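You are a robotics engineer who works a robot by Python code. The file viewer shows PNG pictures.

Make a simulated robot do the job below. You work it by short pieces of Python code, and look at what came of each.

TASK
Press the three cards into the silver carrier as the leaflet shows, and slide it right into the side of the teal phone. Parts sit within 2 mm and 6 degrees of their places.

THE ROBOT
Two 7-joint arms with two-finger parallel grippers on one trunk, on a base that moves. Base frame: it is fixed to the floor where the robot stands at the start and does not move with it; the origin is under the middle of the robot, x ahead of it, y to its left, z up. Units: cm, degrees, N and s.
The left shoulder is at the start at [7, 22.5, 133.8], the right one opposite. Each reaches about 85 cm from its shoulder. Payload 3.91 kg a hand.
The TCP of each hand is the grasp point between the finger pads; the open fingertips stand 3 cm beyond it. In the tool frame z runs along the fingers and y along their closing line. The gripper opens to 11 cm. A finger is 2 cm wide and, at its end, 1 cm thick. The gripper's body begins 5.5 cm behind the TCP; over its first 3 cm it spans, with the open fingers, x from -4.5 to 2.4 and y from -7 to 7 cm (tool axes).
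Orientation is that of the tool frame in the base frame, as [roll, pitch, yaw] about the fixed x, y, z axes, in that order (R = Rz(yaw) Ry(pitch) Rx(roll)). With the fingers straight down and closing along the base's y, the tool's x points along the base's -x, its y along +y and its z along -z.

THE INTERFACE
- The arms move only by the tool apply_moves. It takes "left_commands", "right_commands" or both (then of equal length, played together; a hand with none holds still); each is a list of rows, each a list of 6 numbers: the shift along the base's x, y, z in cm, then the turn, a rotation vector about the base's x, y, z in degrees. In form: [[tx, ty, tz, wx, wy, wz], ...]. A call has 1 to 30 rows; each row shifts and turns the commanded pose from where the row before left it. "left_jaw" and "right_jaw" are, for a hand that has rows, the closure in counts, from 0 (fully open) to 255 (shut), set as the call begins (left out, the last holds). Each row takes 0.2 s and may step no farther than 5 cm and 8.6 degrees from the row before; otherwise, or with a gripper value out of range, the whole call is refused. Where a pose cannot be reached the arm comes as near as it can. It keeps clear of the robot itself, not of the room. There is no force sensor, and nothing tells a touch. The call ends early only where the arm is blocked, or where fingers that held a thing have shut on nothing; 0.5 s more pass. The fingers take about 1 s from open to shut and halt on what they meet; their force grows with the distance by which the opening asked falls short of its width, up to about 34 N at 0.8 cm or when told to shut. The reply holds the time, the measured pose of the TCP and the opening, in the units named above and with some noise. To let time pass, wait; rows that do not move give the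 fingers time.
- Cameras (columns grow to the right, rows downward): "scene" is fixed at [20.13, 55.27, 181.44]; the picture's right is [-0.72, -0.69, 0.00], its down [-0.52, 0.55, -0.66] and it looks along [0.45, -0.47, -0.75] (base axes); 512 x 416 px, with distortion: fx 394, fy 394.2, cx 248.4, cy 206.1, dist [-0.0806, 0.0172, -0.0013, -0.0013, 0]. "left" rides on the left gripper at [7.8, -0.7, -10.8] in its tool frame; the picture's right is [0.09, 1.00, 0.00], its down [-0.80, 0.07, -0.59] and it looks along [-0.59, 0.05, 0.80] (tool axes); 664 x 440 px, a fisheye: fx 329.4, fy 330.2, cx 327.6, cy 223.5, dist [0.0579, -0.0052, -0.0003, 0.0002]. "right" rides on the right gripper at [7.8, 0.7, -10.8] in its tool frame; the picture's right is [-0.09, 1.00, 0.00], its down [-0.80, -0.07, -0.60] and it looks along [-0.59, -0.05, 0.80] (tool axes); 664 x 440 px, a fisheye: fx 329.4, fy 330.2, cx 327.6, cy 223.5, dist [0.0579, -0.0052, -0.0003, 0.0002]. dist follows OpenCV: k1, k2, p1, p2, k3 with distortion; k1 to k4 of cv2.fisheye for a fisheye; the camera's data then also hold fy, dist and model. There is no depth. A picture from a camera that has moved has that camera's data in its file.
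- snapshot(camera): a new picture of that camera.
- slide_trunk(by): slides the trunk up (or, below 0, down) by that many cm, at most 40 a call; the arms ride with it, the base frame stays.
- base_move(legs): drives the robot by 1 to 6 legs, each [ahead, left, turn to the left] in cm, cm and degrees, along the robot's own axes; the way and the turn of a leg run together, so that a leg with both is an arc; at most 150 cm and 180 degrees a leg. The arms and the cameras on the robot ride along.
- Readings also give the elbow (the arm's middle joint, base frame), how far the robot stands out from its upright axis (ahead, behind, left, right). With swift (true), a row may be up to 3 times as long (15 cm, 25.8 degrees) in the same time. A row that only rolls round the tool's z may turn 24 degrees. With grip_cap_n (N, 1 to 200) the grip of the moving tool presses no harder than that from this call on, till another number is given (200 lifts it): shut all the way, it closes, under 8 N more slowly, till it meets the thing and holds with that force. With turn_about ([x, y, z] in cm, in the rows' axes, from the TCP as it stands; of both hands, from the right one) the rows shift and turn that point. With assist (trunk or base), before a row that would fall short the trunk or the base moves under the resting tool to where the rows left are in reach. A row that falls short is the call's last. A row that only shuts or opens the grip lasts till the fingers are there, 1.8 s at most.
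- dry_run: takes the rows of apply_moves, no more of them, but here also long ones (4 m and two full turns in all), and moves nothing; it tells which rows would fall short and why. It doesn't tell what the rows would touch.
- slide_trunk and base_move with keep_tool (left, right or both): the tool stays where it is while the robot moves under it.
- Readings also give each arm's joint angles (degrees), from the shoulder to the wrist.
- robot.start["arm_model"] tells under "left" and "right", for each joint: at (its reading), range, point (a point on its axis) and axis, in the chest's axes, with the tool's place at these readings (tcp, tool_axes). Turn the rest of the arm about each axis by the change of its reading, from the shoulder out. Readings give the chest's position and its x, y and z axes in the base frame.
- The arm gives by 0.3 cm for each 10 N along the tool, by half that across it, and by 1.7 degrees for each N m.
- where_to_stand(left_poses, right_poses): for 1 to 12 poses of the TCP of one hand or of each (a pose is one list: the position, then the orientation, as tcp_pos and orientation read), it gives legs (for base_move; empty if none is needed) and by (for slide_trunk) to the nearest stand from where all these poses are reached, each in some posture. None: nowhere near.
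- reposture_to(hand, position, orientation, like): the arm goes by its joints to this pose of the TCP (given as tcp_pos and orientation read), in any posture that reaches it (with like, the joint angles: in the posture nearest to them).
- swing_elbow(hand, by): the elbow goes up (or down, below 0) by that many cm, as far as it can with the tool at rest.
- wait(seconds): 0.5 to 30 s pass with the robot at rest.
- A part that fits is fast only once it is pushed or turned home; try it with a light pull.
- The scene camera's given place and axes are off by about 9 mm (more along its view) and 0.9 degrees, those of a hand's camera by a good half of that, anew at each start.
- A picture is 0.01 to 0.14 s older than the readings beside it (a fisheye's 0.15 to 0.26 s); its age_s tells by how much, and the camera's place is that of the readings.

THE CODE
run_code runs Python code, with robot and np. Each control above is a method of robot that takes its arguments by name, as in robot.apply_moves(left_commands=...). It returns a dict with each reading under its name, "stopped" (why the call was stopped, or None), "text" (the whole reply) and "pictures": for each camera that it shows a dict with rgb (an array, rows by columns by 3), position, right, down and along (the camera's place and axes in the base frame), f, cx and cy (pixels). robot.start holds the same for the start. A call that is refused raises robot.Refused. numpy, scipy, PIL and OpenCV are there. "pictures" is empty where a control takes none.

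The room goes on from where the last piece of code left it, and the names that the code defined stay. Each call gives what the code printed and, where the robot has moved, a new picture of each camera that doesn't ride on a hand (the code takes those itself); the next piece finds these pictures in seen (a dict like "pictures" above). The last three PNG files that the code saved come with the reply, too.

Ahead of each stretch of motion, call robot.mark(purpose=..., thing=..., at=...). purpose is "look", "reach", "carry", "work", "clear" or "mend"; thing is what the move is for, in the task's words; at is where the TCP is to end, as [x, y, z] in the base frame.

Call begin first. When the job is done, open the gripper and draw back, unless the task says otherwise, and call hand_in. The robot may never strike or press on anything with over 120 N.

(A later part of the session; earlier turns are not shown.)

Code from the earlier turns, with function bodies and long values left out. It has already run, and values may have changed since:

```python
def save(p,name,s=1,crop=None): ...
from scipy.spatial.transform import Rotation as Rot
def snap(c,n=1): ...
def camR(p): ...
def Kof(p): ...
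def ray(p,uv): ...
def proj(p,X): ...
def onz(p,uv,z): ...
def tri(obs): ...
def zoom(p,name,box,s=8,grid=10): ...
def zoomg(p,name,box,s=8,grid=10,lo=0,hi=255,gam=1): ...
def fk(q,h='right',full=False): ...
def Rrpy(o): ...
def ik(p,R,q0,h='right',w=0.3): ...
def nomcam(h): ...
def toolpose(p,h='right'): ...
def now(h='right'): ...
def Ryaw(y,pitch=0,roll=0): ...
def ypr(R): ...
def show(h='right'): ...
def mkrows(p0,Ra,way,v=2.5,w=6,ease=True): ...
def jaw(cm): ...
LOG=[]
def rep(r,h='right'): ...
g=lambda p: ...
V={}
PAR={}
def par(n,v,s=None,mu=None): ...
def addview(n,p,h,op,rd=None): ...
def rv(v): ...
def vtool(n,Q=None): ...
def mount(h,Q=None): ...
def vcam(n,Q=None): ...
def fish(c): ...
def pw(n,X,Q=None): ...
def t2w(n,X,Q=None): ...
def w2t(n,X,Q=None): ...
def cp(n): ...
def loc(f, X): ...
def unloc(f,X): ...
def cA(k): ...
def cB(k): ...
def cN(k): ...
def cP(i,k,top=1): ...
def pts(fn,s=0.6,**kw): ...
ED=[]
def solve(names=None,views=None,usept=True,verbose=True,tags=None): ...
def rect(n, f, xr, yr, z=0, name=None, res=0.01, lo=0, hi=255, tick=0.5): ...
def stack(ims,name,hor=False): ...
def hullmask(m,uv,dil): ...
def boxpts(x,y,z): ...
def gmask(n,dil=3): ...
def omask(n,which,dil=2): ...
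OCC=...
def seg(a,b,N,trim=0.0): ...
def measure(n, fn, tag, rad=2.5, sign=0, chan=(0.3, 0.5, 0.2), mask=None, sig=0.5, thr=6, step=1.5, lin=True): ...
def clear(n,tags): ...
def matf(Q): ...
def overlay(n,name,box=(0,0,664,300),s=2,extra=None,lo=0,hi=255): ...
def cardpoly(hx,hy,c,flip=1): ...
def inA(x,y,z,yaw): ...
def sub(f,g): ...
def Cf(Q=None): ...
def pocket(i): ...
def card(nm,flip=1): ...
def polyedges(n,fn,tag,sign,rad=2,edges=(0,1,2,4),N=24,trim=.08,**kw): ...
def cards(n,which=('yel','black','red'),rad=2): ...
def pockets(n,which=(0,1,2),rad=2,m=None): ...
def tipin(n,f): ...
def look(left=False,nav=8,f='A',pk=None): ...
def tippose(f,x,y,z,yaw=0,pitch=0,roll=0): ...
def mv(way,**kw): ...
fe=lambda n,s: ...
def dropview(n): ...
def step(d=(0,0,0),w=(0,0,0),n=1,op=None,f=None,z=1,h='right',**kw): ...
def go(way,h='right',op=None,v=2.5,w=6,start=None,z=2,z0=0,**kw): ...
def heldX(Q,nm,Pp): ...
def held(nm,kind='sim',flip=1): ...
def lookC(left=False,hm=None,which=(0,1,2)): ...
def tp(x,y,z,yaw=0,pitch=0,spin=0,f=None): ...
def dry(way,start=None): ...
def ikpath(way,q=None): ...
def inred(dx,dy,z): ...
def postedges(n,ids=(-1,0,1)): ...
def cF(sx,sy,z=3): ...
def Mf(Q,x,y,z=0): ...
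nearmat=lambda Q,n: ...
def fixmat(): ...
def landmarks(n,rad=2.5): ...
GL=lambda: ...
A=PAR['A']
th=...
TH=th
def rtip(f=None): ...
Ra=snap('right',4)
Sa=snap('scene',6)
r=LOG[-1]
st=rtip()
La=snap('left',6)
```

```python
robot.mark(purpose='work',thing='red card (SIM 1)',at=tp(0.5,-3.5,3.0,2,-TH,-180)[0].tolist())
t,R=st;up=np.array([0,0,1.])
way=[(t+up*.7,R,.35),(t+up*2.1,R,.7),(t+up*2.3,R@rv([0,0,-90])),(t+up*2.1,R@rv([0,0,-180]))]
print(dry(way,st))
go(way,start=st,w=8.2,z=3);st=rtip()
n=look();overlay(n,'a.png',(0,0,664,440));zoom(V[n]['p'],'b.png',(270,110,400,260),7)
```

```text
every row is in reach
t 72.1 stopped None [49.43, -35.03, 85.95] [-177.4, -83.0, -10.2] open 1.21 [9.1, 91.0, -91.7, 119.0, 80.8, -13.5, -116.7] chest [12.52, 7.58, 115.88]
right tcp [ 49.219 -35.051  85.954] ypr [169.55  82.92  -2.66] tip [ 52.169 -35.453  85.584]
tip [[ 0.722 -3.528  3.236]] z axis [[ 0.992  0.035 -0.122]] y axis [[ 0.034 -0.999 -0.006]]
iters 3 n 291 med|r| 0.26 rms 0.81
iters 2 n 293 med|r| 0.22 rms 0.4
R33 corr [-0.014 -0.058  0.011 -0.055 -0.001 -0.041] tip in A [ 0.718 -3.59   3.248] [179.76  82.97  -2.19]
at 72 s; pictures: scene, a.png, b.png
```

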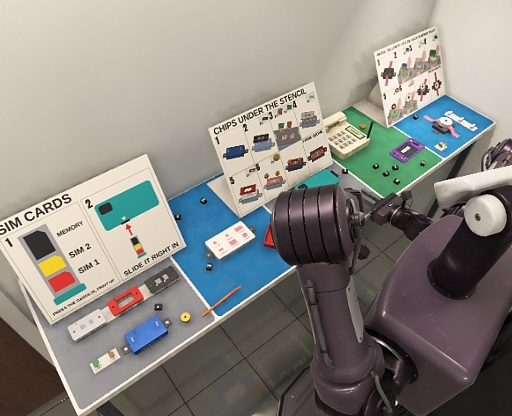

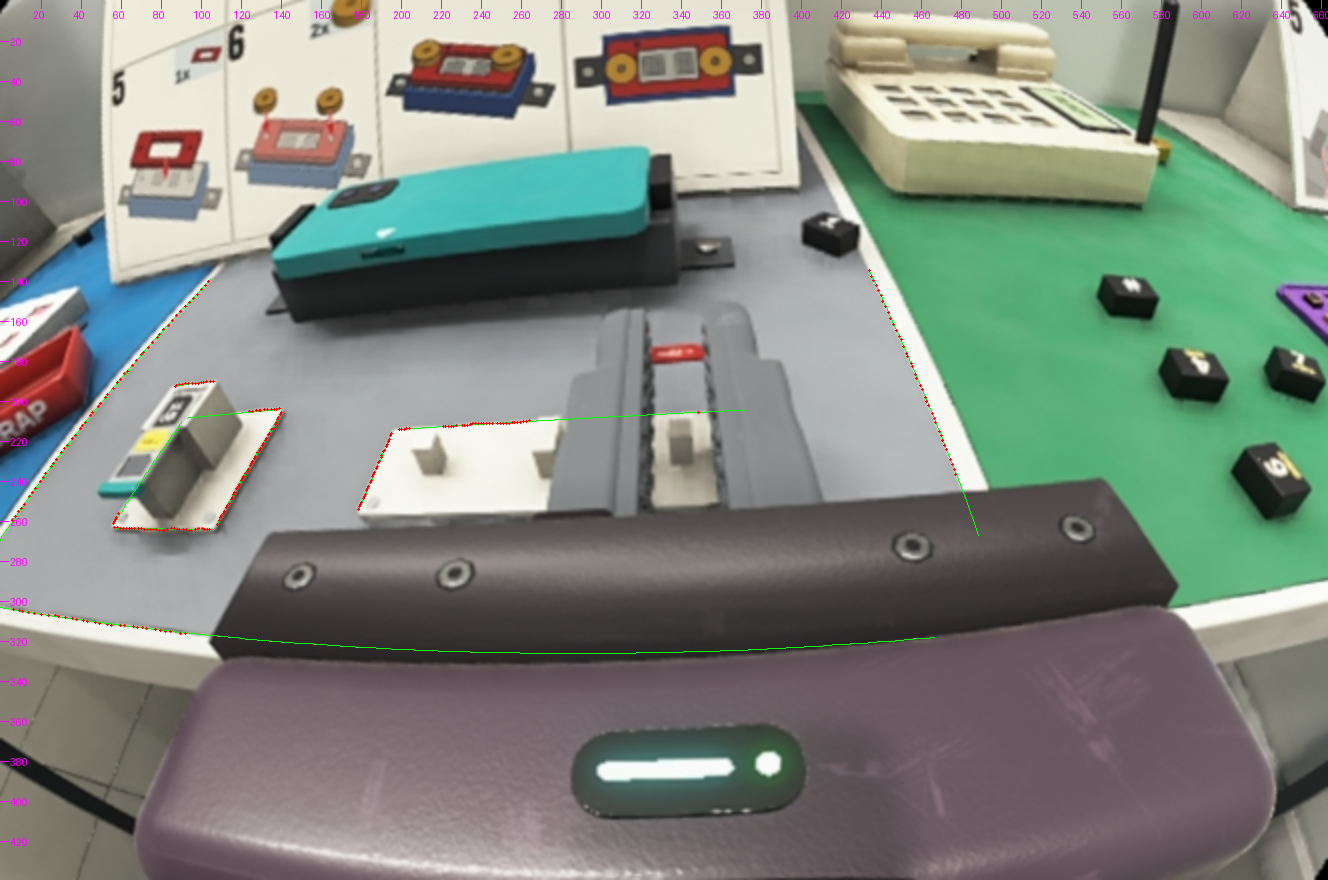

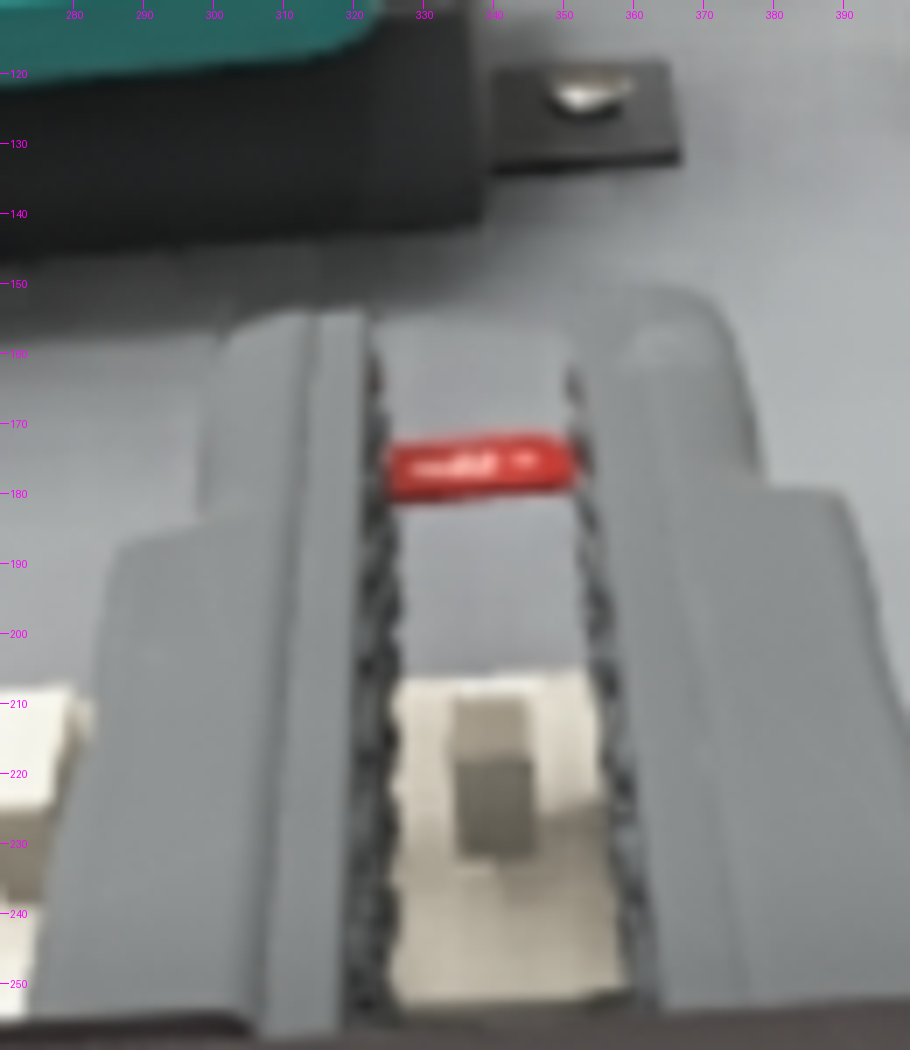

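```python
def toolray(n,uv):
    t,R=vtool(n);p=cp(n);return (p['position']-t)@R,ray(p,uv)[0]@R
o,d=toolray(n,(338.5,176.3))
for zz in (2.4,2.5,2.6): print(o+d*(zz-o[2])/d[2])
hc=o+d*(2.52-o[2])/d[2]
cw=unloc(A,t2w(n,hc))[0];print(cw)
dd=np.array([-0.08,-3.5,1.45])-cw
robot.mark(purpose='carry',thing='red card (SIM 1)',at=(vtool(n)[0]+loc(np.r_[0,0,0,A[3]],dd-[0,0,.15])[0]).tolist())
step(dd,n=6,z=3,f=A);n=look();print('card',unloc(A,t2w(n,hc))[0])
zoom(V[n]['p'],'b.png',(290,130,390,230),9)
```

```text
[-0.04978908  0.0089894   2.4       ]
[-0.10450303  0.0074321   2.5       ]
[-0.15921697  0.0058748   2.6       ]
[ 0.22751937 -3.61347175  3.19194182]
t 74.0 stopped None [49.01, -34.91, 84.12] [-176.8, -82.9, -10.9] open 1.21 [8.3, 87.6, -92.1, 115.7, 82.1, -13.1, -116.9] chest [12.52, 7.58, 115.88]
right tcp [ 48.785 -34.971  84.146] ypr [169.06  82.81  -3.24] tip [ 51.734 -35.368  83.771]
iters 3 n 365 med|r| 0.25 rms 0.73
iters 2 n 369 med|r| 0.23 rms 0.41
R34 corr [ 0.047 -0.025  0.021 -0.001 -0.051  0.015] tip in A [ 0.334 -3.517  1.435] [178.71  82.9   -3.29]
card [-0.15628895 -3.54114743  1.37987849]
at 74 s; pictures: scene, b.png
```

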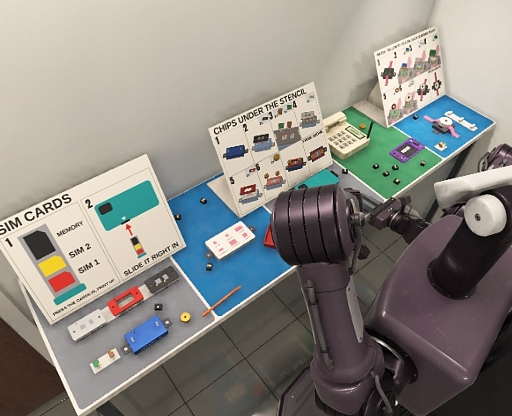

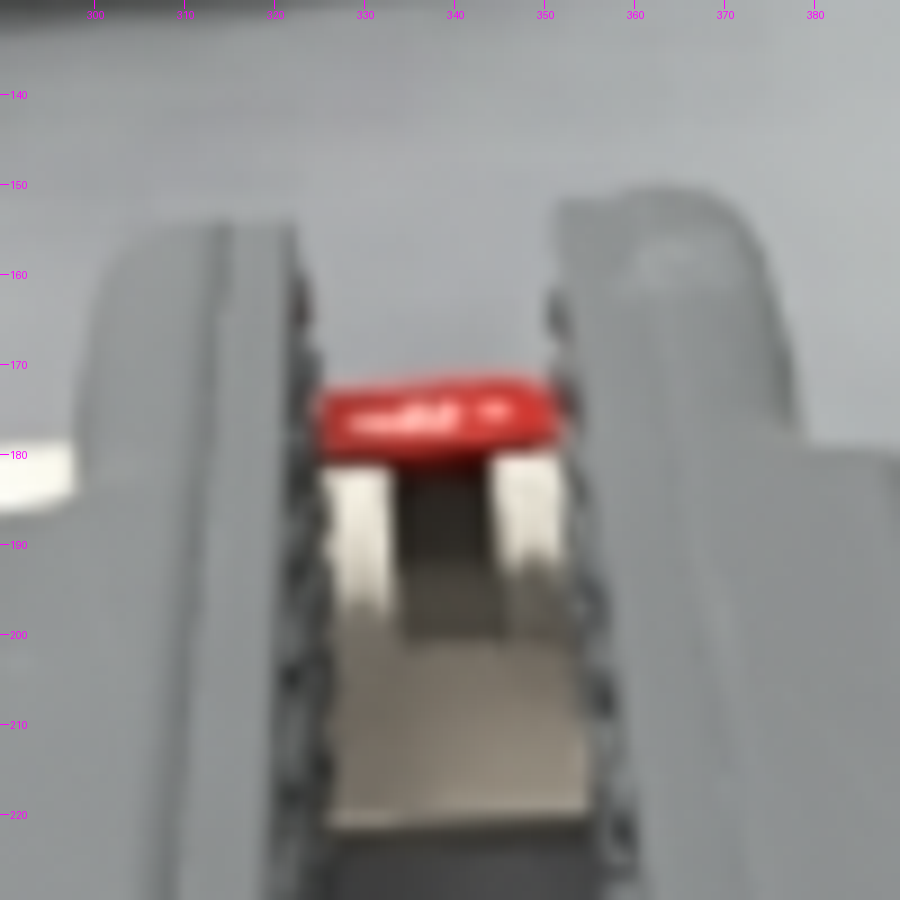

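```python
step((0.08,0.03,-0.14),n=1,z=3,f=A);n=look();cw=unloc(A,t2w(n,hc))[0];print('card',cw)
if abs(cw[0]+.06)<.14 and abs(cw[1]+3.5)<.12 and cw[2]<1.35:
    step(op=2.4,z=3);n=look()
zoom(V[n]['p'],'b.png',(290,130,390,230),9)
```

```text
t 74.9 stopped None [48.96, -34.88, 83.86] [-176.8, -82.9, -10.8] open 1.21 [8.4, 87.3, -92.0, 115.5, 81.9, -13.2, -116.9] chest [12.51, 7.58, 115.88]
right tcp [ 48.955 -34.838  84.109] ypr [168.87  83.06  -3.52] tip [ 51.907 -35.231  83.747]
iters 3 n 359 med|r| 0.23 rms 0.58
iters 2 n 368 med|r| 0.26 rms 0.45
R35 corr [ 0.107 -0.049  0.075 -0.017  0.006 -0.07 ] tip in A [ 0.443 -3.44   1.345] [178.79  82.98  -3.22]
card [-0.04671783 -3.46387858  1.28900863]
t 76.3 stopped None [48.98, -34.89, 83.84] [-178.8, -83.3, -8.8] open 2.39 [8.3, 87.0, -92.0, 115.2, 82.3, -13.0, -117.2] chest [12.52, 7.58, 115.88]
right tcp [ 48.81  -34.817  83.968] ypr [169.9   83.18  -2.45] tip [ 51.763 -35.213  83.612]
iters 4 n 266 med|r| 0.22 rms 0.36
iters 3 n 384 med|r| 0.25 rms 0.43
R36 corr [ 0.183 -0.067  0.135 -0.055 -0.004 -0.056] tip in A [ 0.461 -3.451  1.338] [180.62  83.25  -1.38]
at 76 s; pictures: scene, b.png
```

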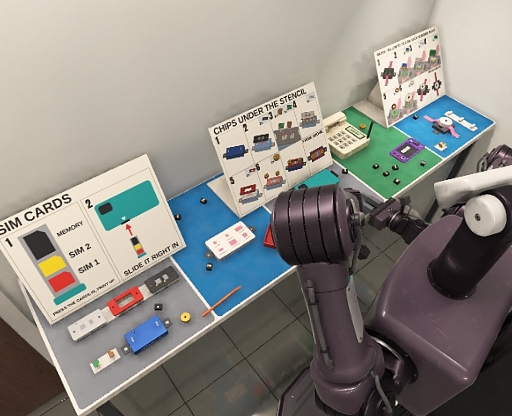

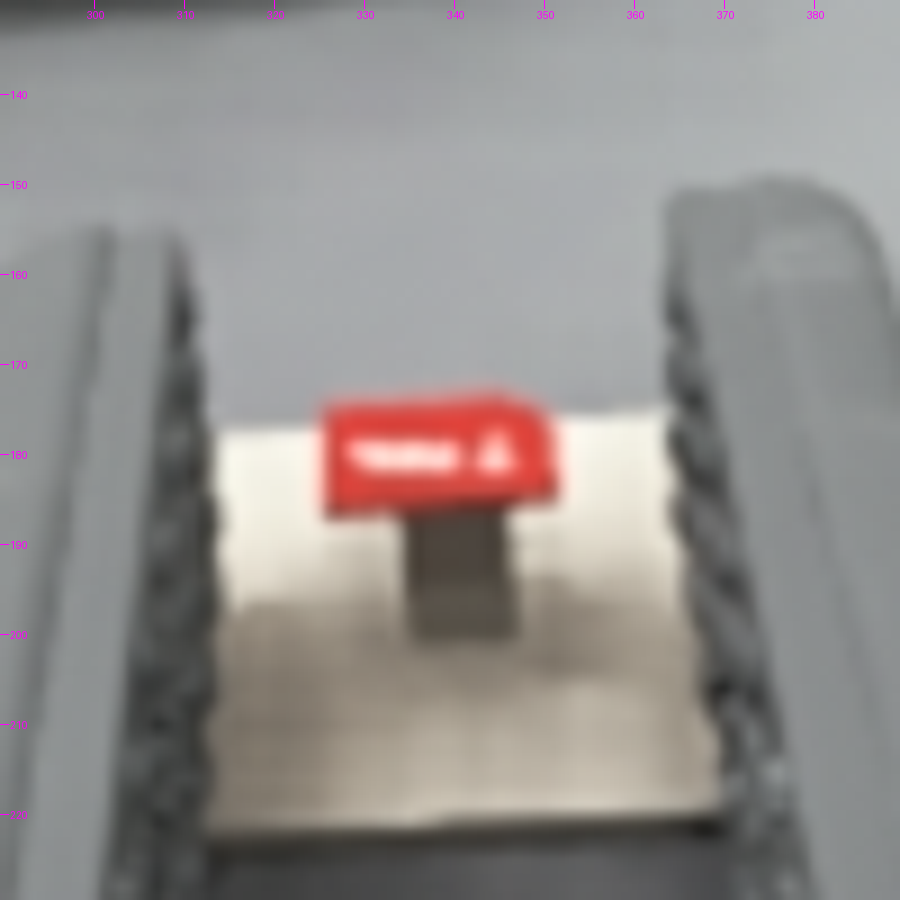

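```python
rc=unloc(A,onz(cp(n),[[338.3,179.8]],A[2]+1.15))[0];print('card',rc)
way=[tp(0.45,-3.45,3.3,2,-TH,-180)+(.7,)]+[tp(0.45-.2*u,-3.45,3.3+0.5*np.sin(np.pi*u)-0.7*u,2,-TH*(1-u),-180*(1-u)) for u in np.linspace(0,1,25)[1:]]
rest=[tp(0.3,-3.45,1.1,2),tp(-1,13,3),tp(-1,13,2),tp(3,7.5,2.5),tp(8,7.5,2.3)]
d=dry(way[:1]+way[3::3]+rest);print(d)
rows=np.array(mkrows(*vtool(n),way,2.5,8.5));print(len(rows),np.linalg.norm(rows[:,3:],axis=1).max())
```

```text
card [-0.13298251 -3.45687712  1.15      ]
every row is in reach
27 8.25790444458825
at 76 s; pictures: scene
```

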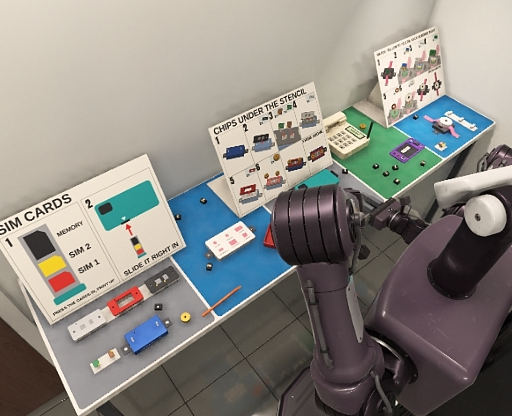

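```python
robot.mark(purpose='reach',thing='red card (SIM 1)',at=tp(0.4,-3.45,1.08,2)[0].tolist())
mv(way,w=8.5,z=3)
OCC['red']=lambda n:loc(PAR['A'],boxpts((-.6,.4),(-4.1,-2.8),(1.1,1.2)))
n=look(True)
par('red2',[-0.13,-3.46,1.15,2],np.array([1,1,.05,10]))
for it in range(2):
    for k in (n,'R36'):
        clear(k,['red2']);polyedges(k,card('red2'),'red2',1,2,chan=(0,1,0),mask=gmask(k,1))
    solve(['red2'],[n,'R36'],tags=['red2'])
overlay(n,'b.png',(290,110,390,210),9)
```

```text
t 83.7 stopped None [51.81, -35.14, 88.01] [-179.8, -0.1, 172.2] open 2.39 [-25.3, 109.5, 10.1, 109.8, -68.7, 10.8, 125.8] chest [12.47, 7.68, 115.88]
right tcp [ 51.777 -35.267  88.03 ] ypr [-7.68  0.02 -0.22] tip [ 51.774 -35.279  85.03 ]
iters 4 n 578 med|r| 0.2 rms 0.73
iters 2 n 580 med|r| 0.2 rms 0.3
iters 3 n 175 med|r| 0.23 rms 0.34
iters 2 n 175 med|r| 0.24 rms 0.35
R37 corr [ 0.059 -0.077 -0.161 -0.039  0.038  0.038] tip in A [ 0.274 -3.458  2.51 ] [ 1.98  0.09 -0.26]
red2 [-0.161 -3.448  1.136  2.557] +- [0.009 0.005 0.011 0.727]
iters 6 n 83 med|r| 0.53 rms 0.78
red2 [-0.162 -3.449  1.139  2.438] +- [0.009 0.005 0.011 0.728]
iters 4 n 82 med|r| 0.53 rms 0.75
at 84 s; pictures: scene, b.png
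```

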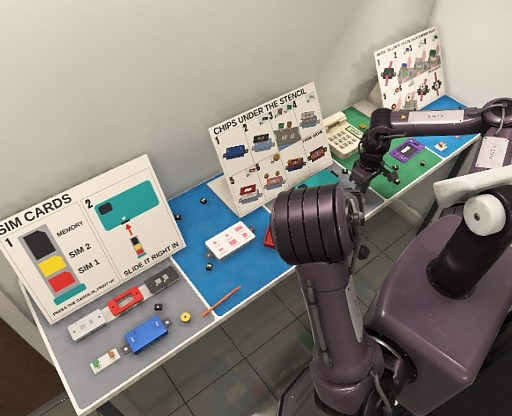

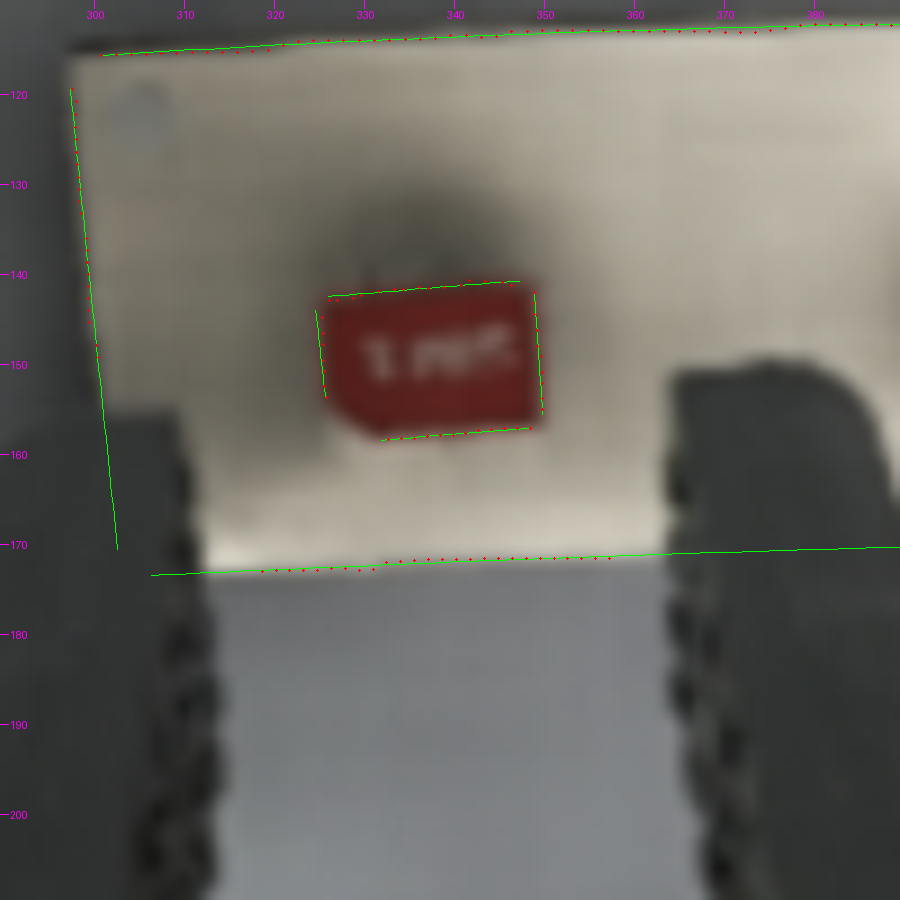

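```python
p,_=tipin(n,A)
step(np.array([0.38,-3.45,1.06])-p,n=5,z=3,f=A,op=1.9);n=look()
zoom(V[n]['p'],'b.png',(290,110,390,210),9)
```

```text
t 85.3 stopped None [51.8, -35.33, 86.51] [-179.8, -0.1, 172.2] open 2.01 [-28.6, 109.9, 10.6, 109.1, -66.2, 10.0, 126.0] chest [12.46, 7.68, 115.88]
right tcp [ 51.848 -35.351  86.704] ypr [-7.65  0.14 -0.17] tip [ 51.839 -35.359  83.704]
iters 3 n 560 med|r| 0.2 rms 0.34
iters 2 n 563 med|r| 0.2 rms 0.34
R38 corr [ 0.029  0.057 -0.066  0.003  0.013  0.009] tip in A [ 0.273 -3.457  1.192] [ 1.97  0.13 -0.18]
at 85 s; pictures: scene, b.png
```

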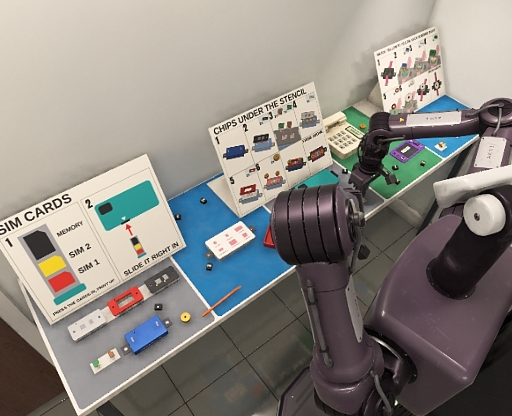

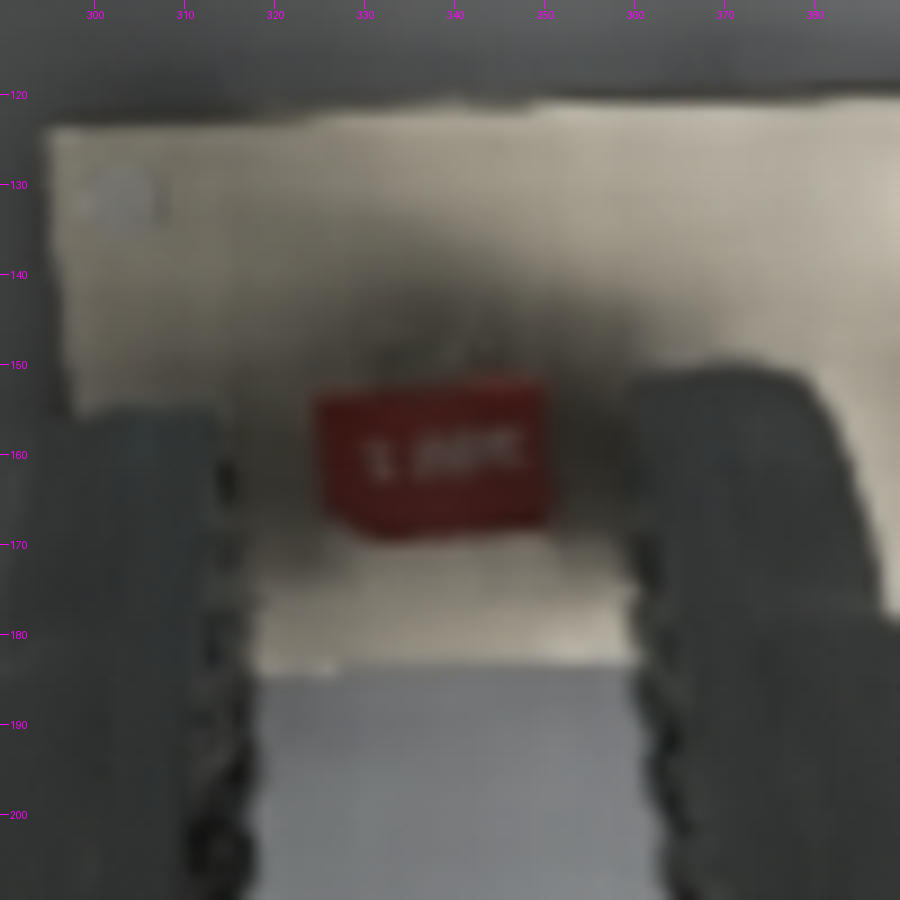

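```python
step((0.1,0,-0.15),n=1,z=3,f=A);n=look();p,_=tipin(n,A)
if 0.99<p[2]<1.1:
    step(op=0,z=2,grip_cap_n=4);n=look()
zoom(V[n]['p'],'b.png',(290,110,390,210),9)
```

```text
t 86.2 stopped None [52.06, -35.22, 86.32] [-179.8, -0.2, 172.2] open 2.01 [-29.2, 110.1, 10.8, 108.9, -65.8, 10.1, 126.0] chest [12.47, 7.68, 115.88]
right tcp [ 51.905 -35.323  86.438] ypr [-7.71  0.1  -0.08] tip [ 51.899 -35.326  83.438]
iters 3 n 556 med|r| 0.22 rms 0.75
iters 2 n 555 med|r| 0.21 rms 0.33
R39 corr [-0.034 -0.02  -0.006 -0.018  0.014  0.03 ] tip in A [ 0.367 -3.447  1.024] [ 1.96  0.16 -0.16]
t 87.8 stopped None [52.02, -35.26, 86.3] [-179.8, 0.0, 172.4] open 1.18 [-29.1, 110.0, 10.6, 109.0, -65.8, 9.8, 125.9] chest [12.46, 7.69, 115.88]
right tcp [ 51.872 -35.363  86.421] ypr [-7.67  0.01 -0.15] tip [ 51.87  -35.371  83.421]
iters 3 n 554 med|r| 0.21 rms 0.5
iters 1 n 557 med|r| 0.21 rms 0.32
R40 corr [-0.03  -0.022 -0.013 -0.042  0.051 -0.046] tip in A [ 0.348 -3.497  0.998] [ 2.    0.05 -0.23]
at 88 s; pictures: scene, b.png
```

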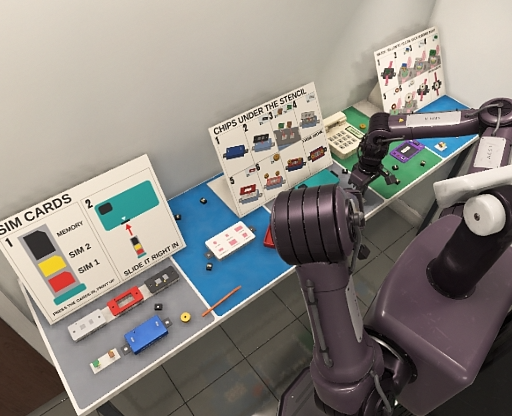

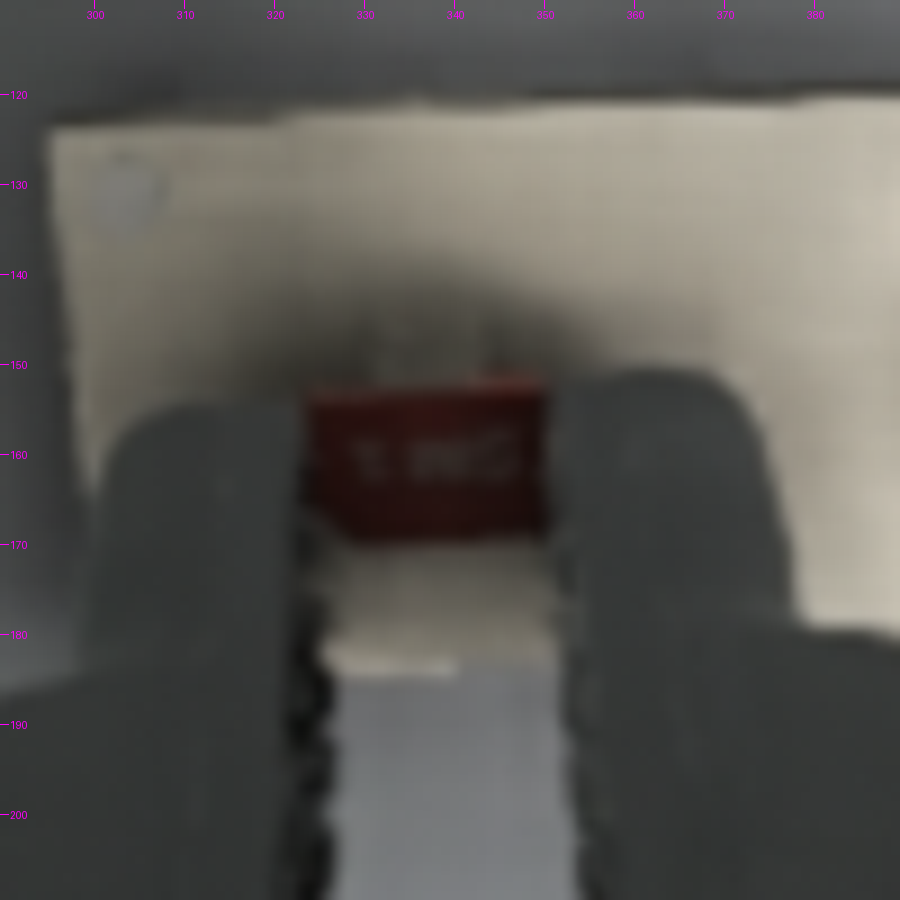

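```python
C=Cf();w=tippose(C,-0.61,0,0.55)
robot.mark(purpose='carry',thing='red card (SIM 1)',at=(w[0]-[0,0,.55]).tolist())
mv([tippose(A,0.35,-3.45,1.9,2)+(.45,),tippose(A,0.1,-1,3.1,1.5)+(1.4,),tippose(C,-.55,-1.6,1.3)+(2.4,),tippose(C,-.6,-.2,.9)+(1.0,),tippose(C,-.61,-.05,.55)+(.2,)],z=3)
OCC['red']=lambda n:None
par('hr',[-.51,0,.14,0,0,0],np.array([1,.03,.003,2,.01,.01]))
n=look(True,f='C')
# carrier pose from the cards already seated and the cap
for it in range(2):
    m=np.zeros((440,664),np.uint8);hullmask(m,pw(n,held('hr')(PAR,n)),2)
    pockets(n,(0,2),m=m)
    for k in ('R29','R31','R37','R40'): pockets(k,(0,2))
    solve(['C'],tags=['pk'])
C=Cf();print(tipin(n,C))
overlay(n,'b.png',(295,115,385,235),10,extra=[held('hr')(PAR,n)[[0,1,2,3,4,0]]],hi=200)
```

```text
t 92.1 stopped None [53.48, -18.9, 87.98] [179.8, 0.2, 170.3] open 1.18 [-45.9, 130.3, 32.0, 120.8, -58.0, 12.3, 160.5] chest [12.58, 7.7, 115.76]
right tcp [ 53.372 -18.842  88.159] ypr [-9.7  -0.45  0.25] tip [ 53.398 -18.834  85.159]
iters 4 n 584 med|r| 0.21 rms 1.54
iters 2 n 578 med|r| 0.21 rms 0.3
iters 3 n 174 med|r| 0.15 rms 0.29
iters 2 n 173 med|r| 0.14 rms 0.3
R41 corr [-0.114 -0.112 -0.054  0.052  0.008 -0.038] tip in C [-0.605 -0.098  0.58 ] [-0.05 -0.31  0.27]
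C [-0.869 -0.011  2.083  0.012] +- [0.004 0.008 0.007 0.148]
iters 3 n 502 med|r| 0.3 rms 0.51
C [-0.868 -0.012  2.083  0.03 ] +- [0.004 0.008 0.007 0.154]
iters 2 n 500 med|r| 0.3 rms 0.51
(array([-0.647, -0.121,  0.6  ]), array([-0.08, -0.31,  0.27]))
at 92 s; pictures: scene, b.png
```

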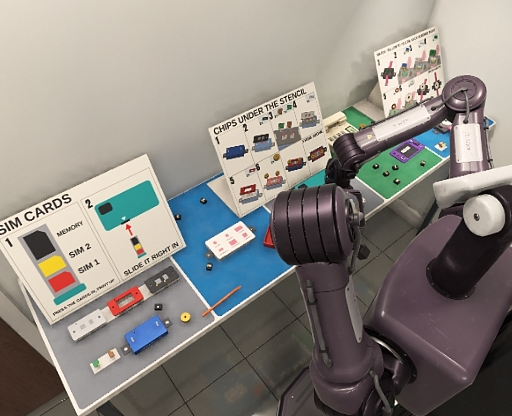

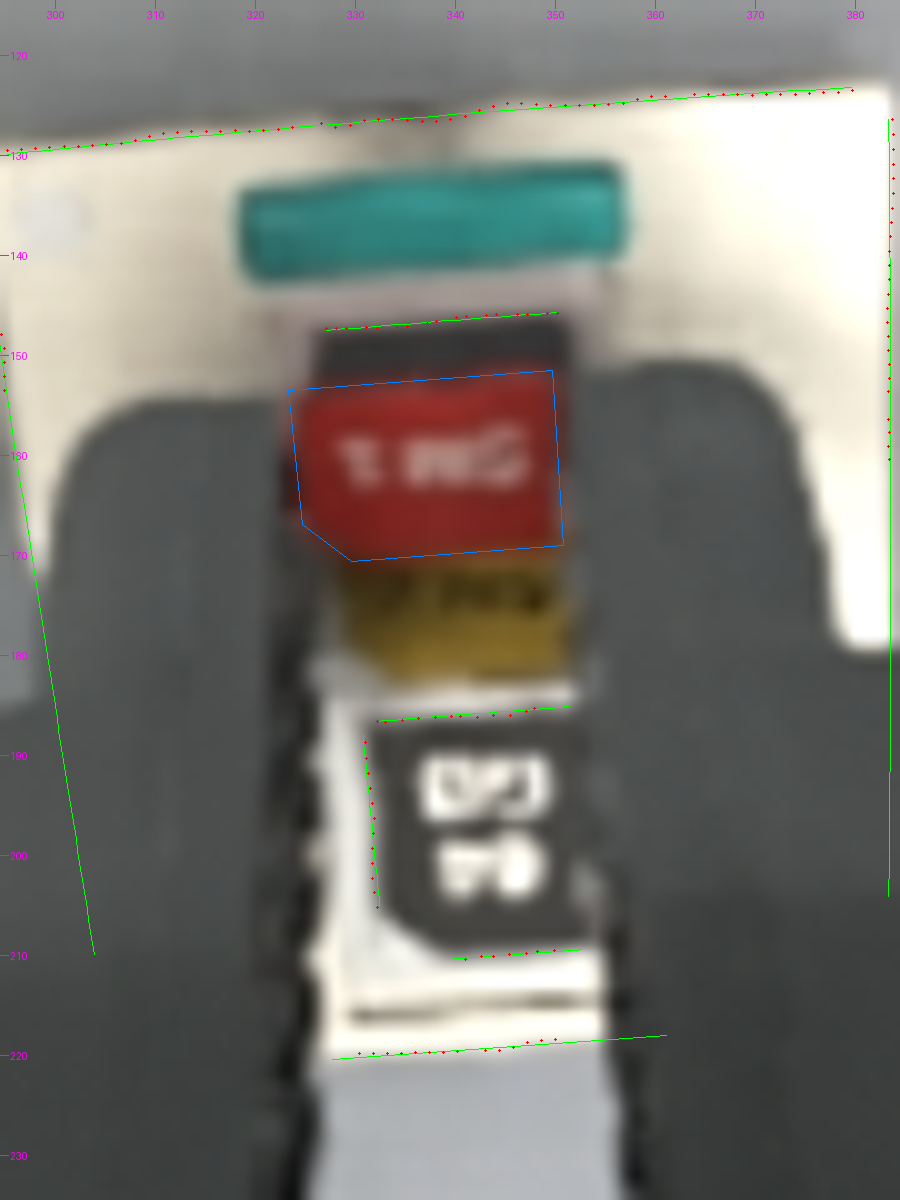

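```python
ED[:]=[o for o in ED if o[6]!='pk']
step((0.05,0.11,-0.38),n=2,z=3,f=C);n=lookC(hm=held('hr'),which=(0,2));clear(n,['pk'])
p,_=tipin(n,C)
step(np.array([-0.6,0,-0.03])-p,n=2,z=3,f=C);n=lookC(hm=held('hr'),which=(0,2));clear(n,['pk'])
stack([rect(k,Cf(),(-2.6,3.0),(-1.4,1.4),res=0.005,hi=200) for k in ('R42',n)],'a.png',True)
```

```text
t 93.2 stopped None [53.47, -18.7, 87.49] [179.8, 0.2, 170.3] open 1.18 [-46.8, 130.7, 32.1, 120.5, -57.4, 11.8, 160.7] chest [12.57, 7.69, 115.76]
right tcp [ 53.428 -18.851  87.708] ypr [-9.65 -0.3   0.3 ] tip [ 53.446 -18.838  84.708]
iters 3 n 587 med|r| 0.22 rms 0.36
iters 2 n 587 med|r| 0.24 rms 0.37
R42 corr [ 0.023 -0.03  -0.019  0.034 -0.032 -0.039] tip in C [-0.521  0.082  0.165] [-0.06 -0.28  0.29]
iters 4 n 623 med|r| 0.24 rms 0.37
C now [-0.862 -0.04   2.083  0.081] tip in local C [-0.528  0.111  0.165] [-0.11 -0.28  0.29]
t 94.3 stopped None [53.24, -18.9, 87.54] [179.8, 0.2, 170.3] open 1.18 [-46.7, 130.4, 31.8, 120.8, -57.4, 11.5, 160.6] chest [12.58, 7.7, 115.76]
right tcp [ 53.178 -19.021  87.605] ypr [-9.84 -0.35  0.23] tip [ 53.198 -19.012  84.605]
iters 3 n 570 med|r| 0.2 rms 0.31
iters 2 n 576 med|r| 0.21 rms 0.32
R43 corr [ 0.054  0.075 -0.096  0.06  -0.017  0.028] tip in C [-0.713 -0.033  0.061] [-0.08 -0.28  0.28]
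iters 3 n 603 med|r| 0.21 rms 0.32
C now [-0.935 -0.031  2.083  0.211] tip in local C [-0.646 -0.011  0.061] [-0.26 -0.28  0.28]
at 94 s; pictures: scene, a.png
```

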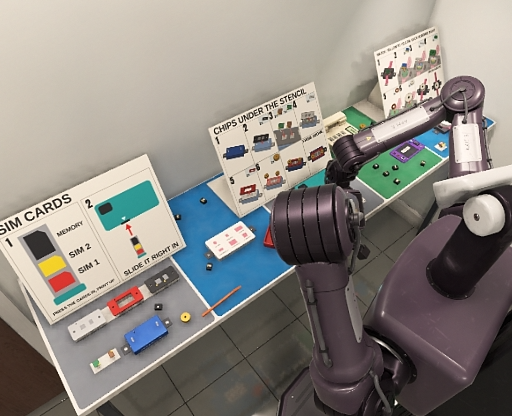

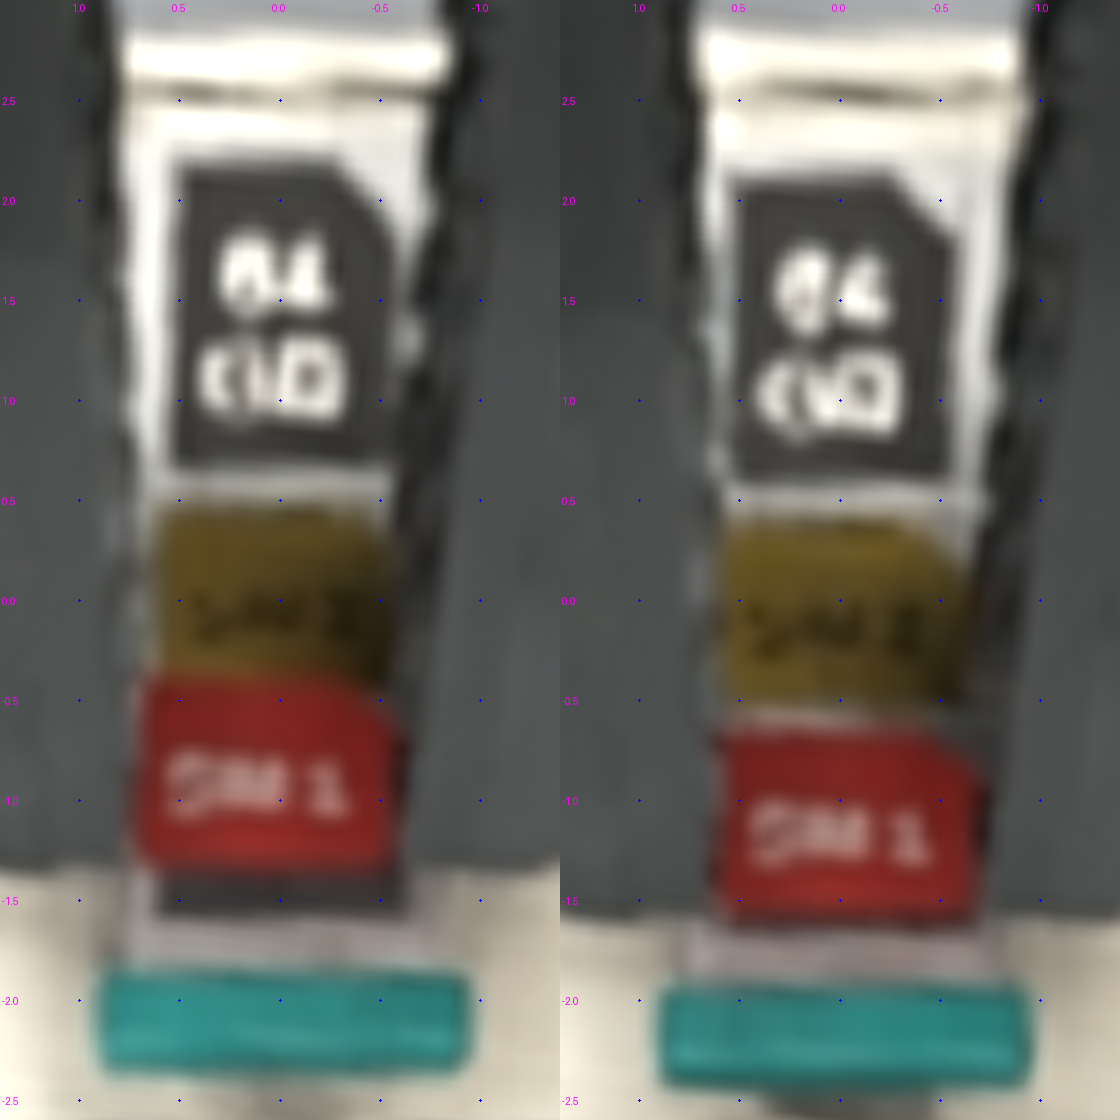

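```python
PAR['C']=np.array([-0.937,-0.031,2.095,0.1]);C=Cf()
step(op=1.7,z=3);n=lookC(which=(2,));clear(n,['pk']);n1=n
robot.mark(purpose='work',thing='red card (SIM 1)',at=tippose(C,-0.65,0,-0.05)[0].tolist())
step((0,0,0.55),n=2,z=0,f=C)
step(z=2,op=0,f=C,grip_cap_n=15)
n=look(f='C')
stack([rect(k,Cf(),(-2.6,3.0),(-1.4,1.4),res=0.005,hi=200) for k in (n1,n)],'a.png',True)
```

```text
t 95.7 stopped None [53.32, -18.86, 87.44] [-179.9, -0.1, 170.3] open 1.69 [-46.9, 130.9, 32.0, 120.4, -57.6, 12.0, 160.8] chest [12.58, 7.7, 115.76]
right tcp [ 53.275 -18.962  87.67 ] ypr [-9.7   0.01 -0.1 ] tip [ 53.274 -18.967  84.67 ]
iters 3 n 568 med|r| 0.22 rms 0.33
iters 2 n 570 med|r| 0.22 rms 0.33
R44 corr [ 0.025  0.024 -0.062  0.055  0.002 -0.036] tip in C [-0.604 -0.021  0.066] [-0.15  0.07 -0.04]
iters 4 n 623 med|r| 0.22 rms 0.36
C now [-0.94  -0.024  2.095 -0.459] tip in local C [-0.601 -0.034  0.066] [ 0.41  0.07 -0.04]
t 96.4 stopped None [53.31, -18.85, 87.95] [180.0, 0.0, 170.3] open 1.69 [-46.2, 130.9, 32.2, 120.7, -58.1, 12.6, 160.9] chest [12.57, 7.7, 115.76]
right tcp [ 53.237 -18.915  87.96 ] ypr [-9.78  0.   -0.  ] tip [ 53.237 -18.916  84.96 ]
t 98.2 stopped None [53.35, -18.92, 88.04] [-179.9, 0.0, 170.3] open 0.01 [-46.2, 130.9, 32.2, 120.6, -58.1, 12.6, 160.9] chest [12.58, 7.7, 115.76]
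right tcp [ 53.426 -18.871  88.122] ypr [-9.67 -0.09 -0.05] tip [ 53.43  -18.874  85.122]
iters 4 n 575 med|r| 0.22 rms 0.32
iters 2 n 573 med|r| 0.24 rms 0.32
R45 corr [-0.006  0.071 -0.066  0.025 -0.008 -0.048] tip in C [-0.549  0.051  0.588] [-0.14 -0.05 -0.05]
at 98 s; pictures: scene, a.png
```

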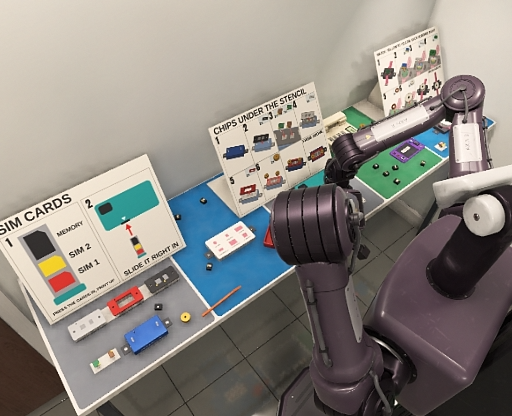

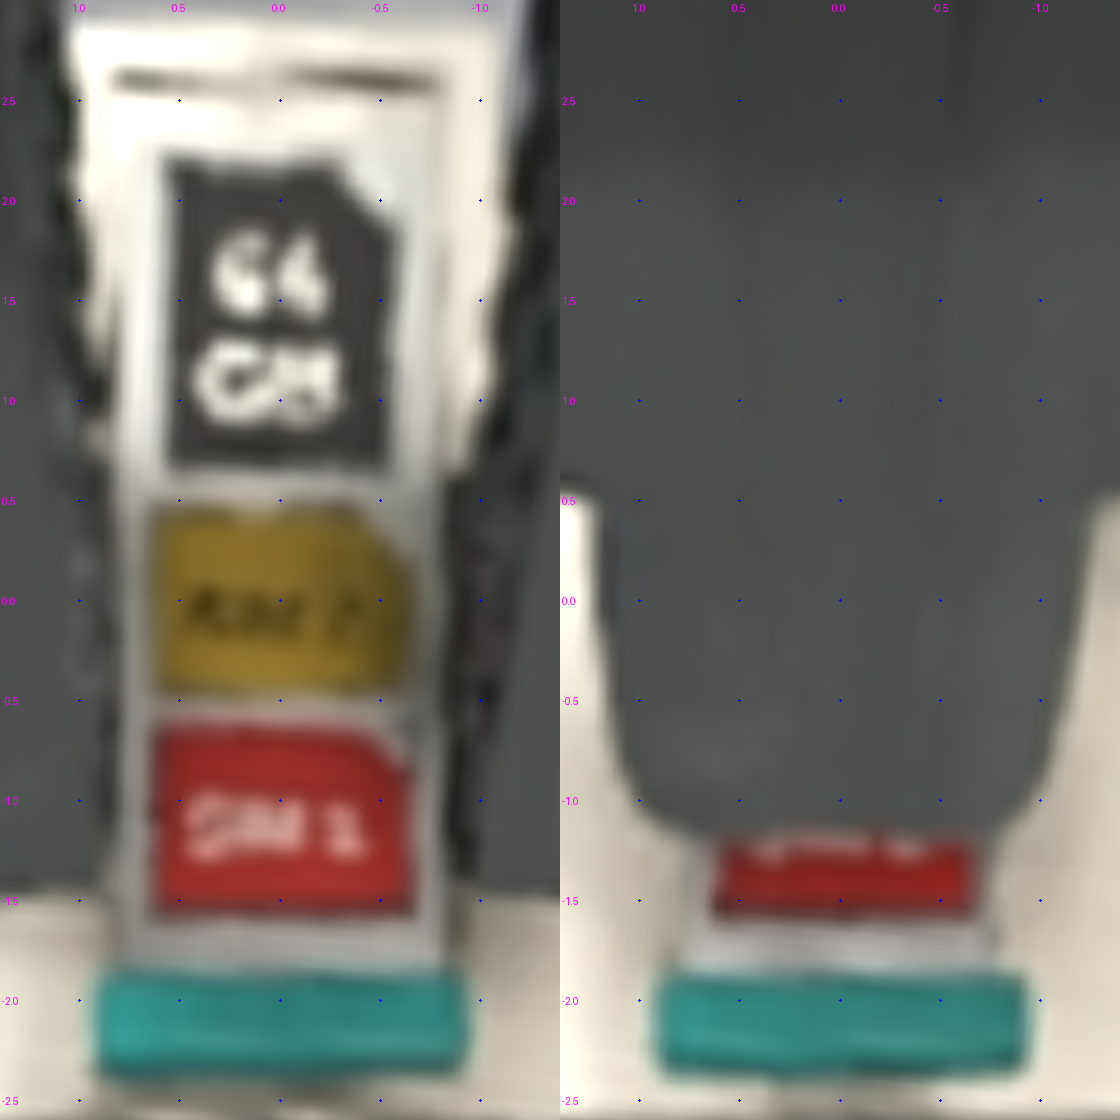

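```python
mv([tippose(C,-0.68,0,0.2,-.14,-.05,-.05)+(.22,),tippose(C,-0.68,0,-0.42,-.14,-.05,-.05)+(.16,)],z=3)
n=look(f='C')
zoom(V[n]['p'],'b.png',(295,110,385,205),8)
```

```text
t 100.1 stopped None [53.19, -18.85, 87.35] [-180.0, 0.0, 170.2] open 0.01 [-47.0, 130.7, 31.7, 120.5, -57.3, 11.6, 160.6] chest [12.42, 7.79, 115.78]
right tcp [ 53.229 -18.976  87.436] ypr [-9.76 -0.27  0.03] tip [ 53.243 -18.976  84.436]
iters 3 n 574 med|r| 0.22 rms 0.33
iters 1 n 573 med|r| 0.21 rms 0.33
R46 corr [-0.009  0.011 -0.019  0.019  0.002  0.047] tip in C [-0.711 -0.052 -0.053] [-0.15 -0.13  0.03]
at 100 s; pictures: scene, b.png
```

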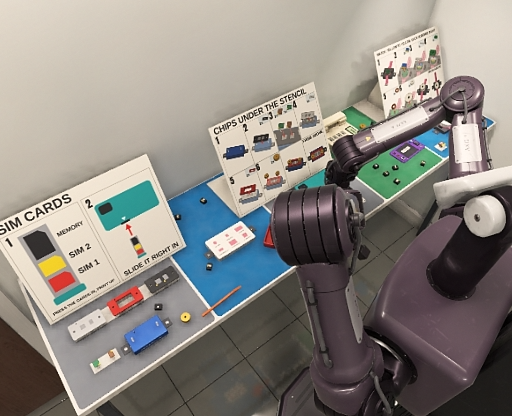

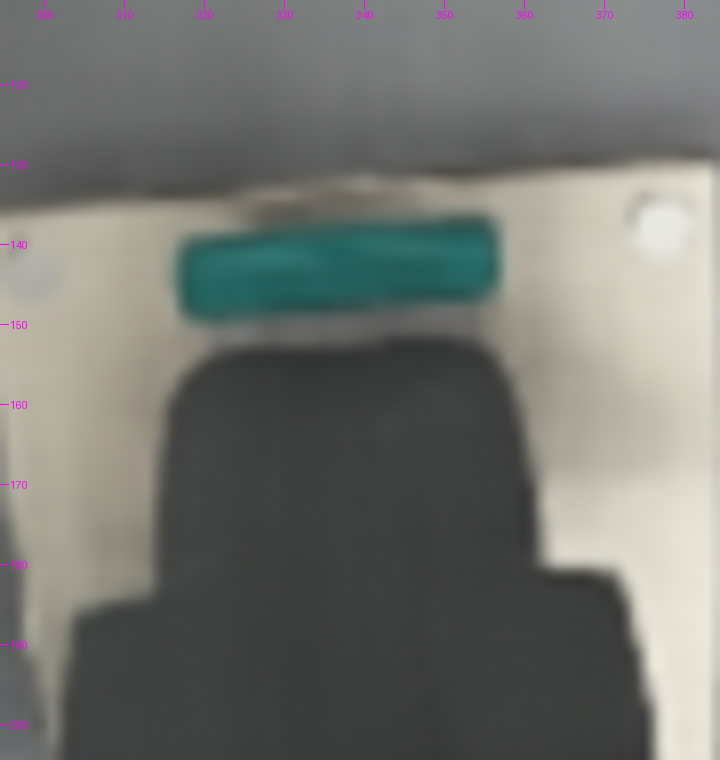

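```python
stack([zoomg(V['R32']['p'],'a.png',(455,190,510,220),20,grid=5,hi=130),zoomg(V['R33']['p'],'a.png',(165,110,220,140),20,grid=5,hi=130)],'a.png')
X,res=tri([(cp('R32'),(481,203.8)),(cp('R33'),(191,125.5))]);print(X,res,unloc(A,X))
for k in V:
    uv=pw(k,X)[0]
    if 0<uv[0]<664 and 0<uv[1]<440 and not gmask(k,0)[int(uv[1]),int(uv[0])]: print(k,uv.round(1),end='; ')
uv=pw('R36',X)[0].astype(int);uv2=pw('L41',X)[0].astype(int)
stack([zoomg(V['R36']['p'],'b.png',(uv[0]-27,uv[1]-15,uv[0]+28,uv[1]+15),20,grid=5,hi=130),zoomg(V['L2']['p'],'b.png',(uv2[0]-27,uv2[1]-15,uv2[0]+28,uv2[1]+15),20,grid=5,hi=150)],'b.png')
```

```text
[ 61.62241845 -26.05919689  85.31759572] [array([-0.1, -0. ]), array([-0.1, -0. ])] [[8.35817603 7.28924898 2.96900492]]
R1 [391.5 194.8]; L1 [135. 190.]; L2 [ 76.3 267.9]; L3 [ 76.2 268.6]; L4 [ 76.2 268.6]; L12 [ 76.4 268.6]; L18 [ 76.3 268.6]; L22 [ 76.1 268.6]; R26 [569.7 230.4]; L26 [ 76.4 268.7]; R27 [573.8 238.7]; R28 [574.4 238. ]; R32 [480.9 203.8]; L32 [ 76.4 268.7]; R33 [190.9 125.5]; R34 [186.3 101.2]; R35 [186.4 100.6]; R36 [186.2 100.6]; L37 [ 76.4 268.7]; L41 [ 76.3 268.6];
at 100 s; pictures: a.png, b.png
```

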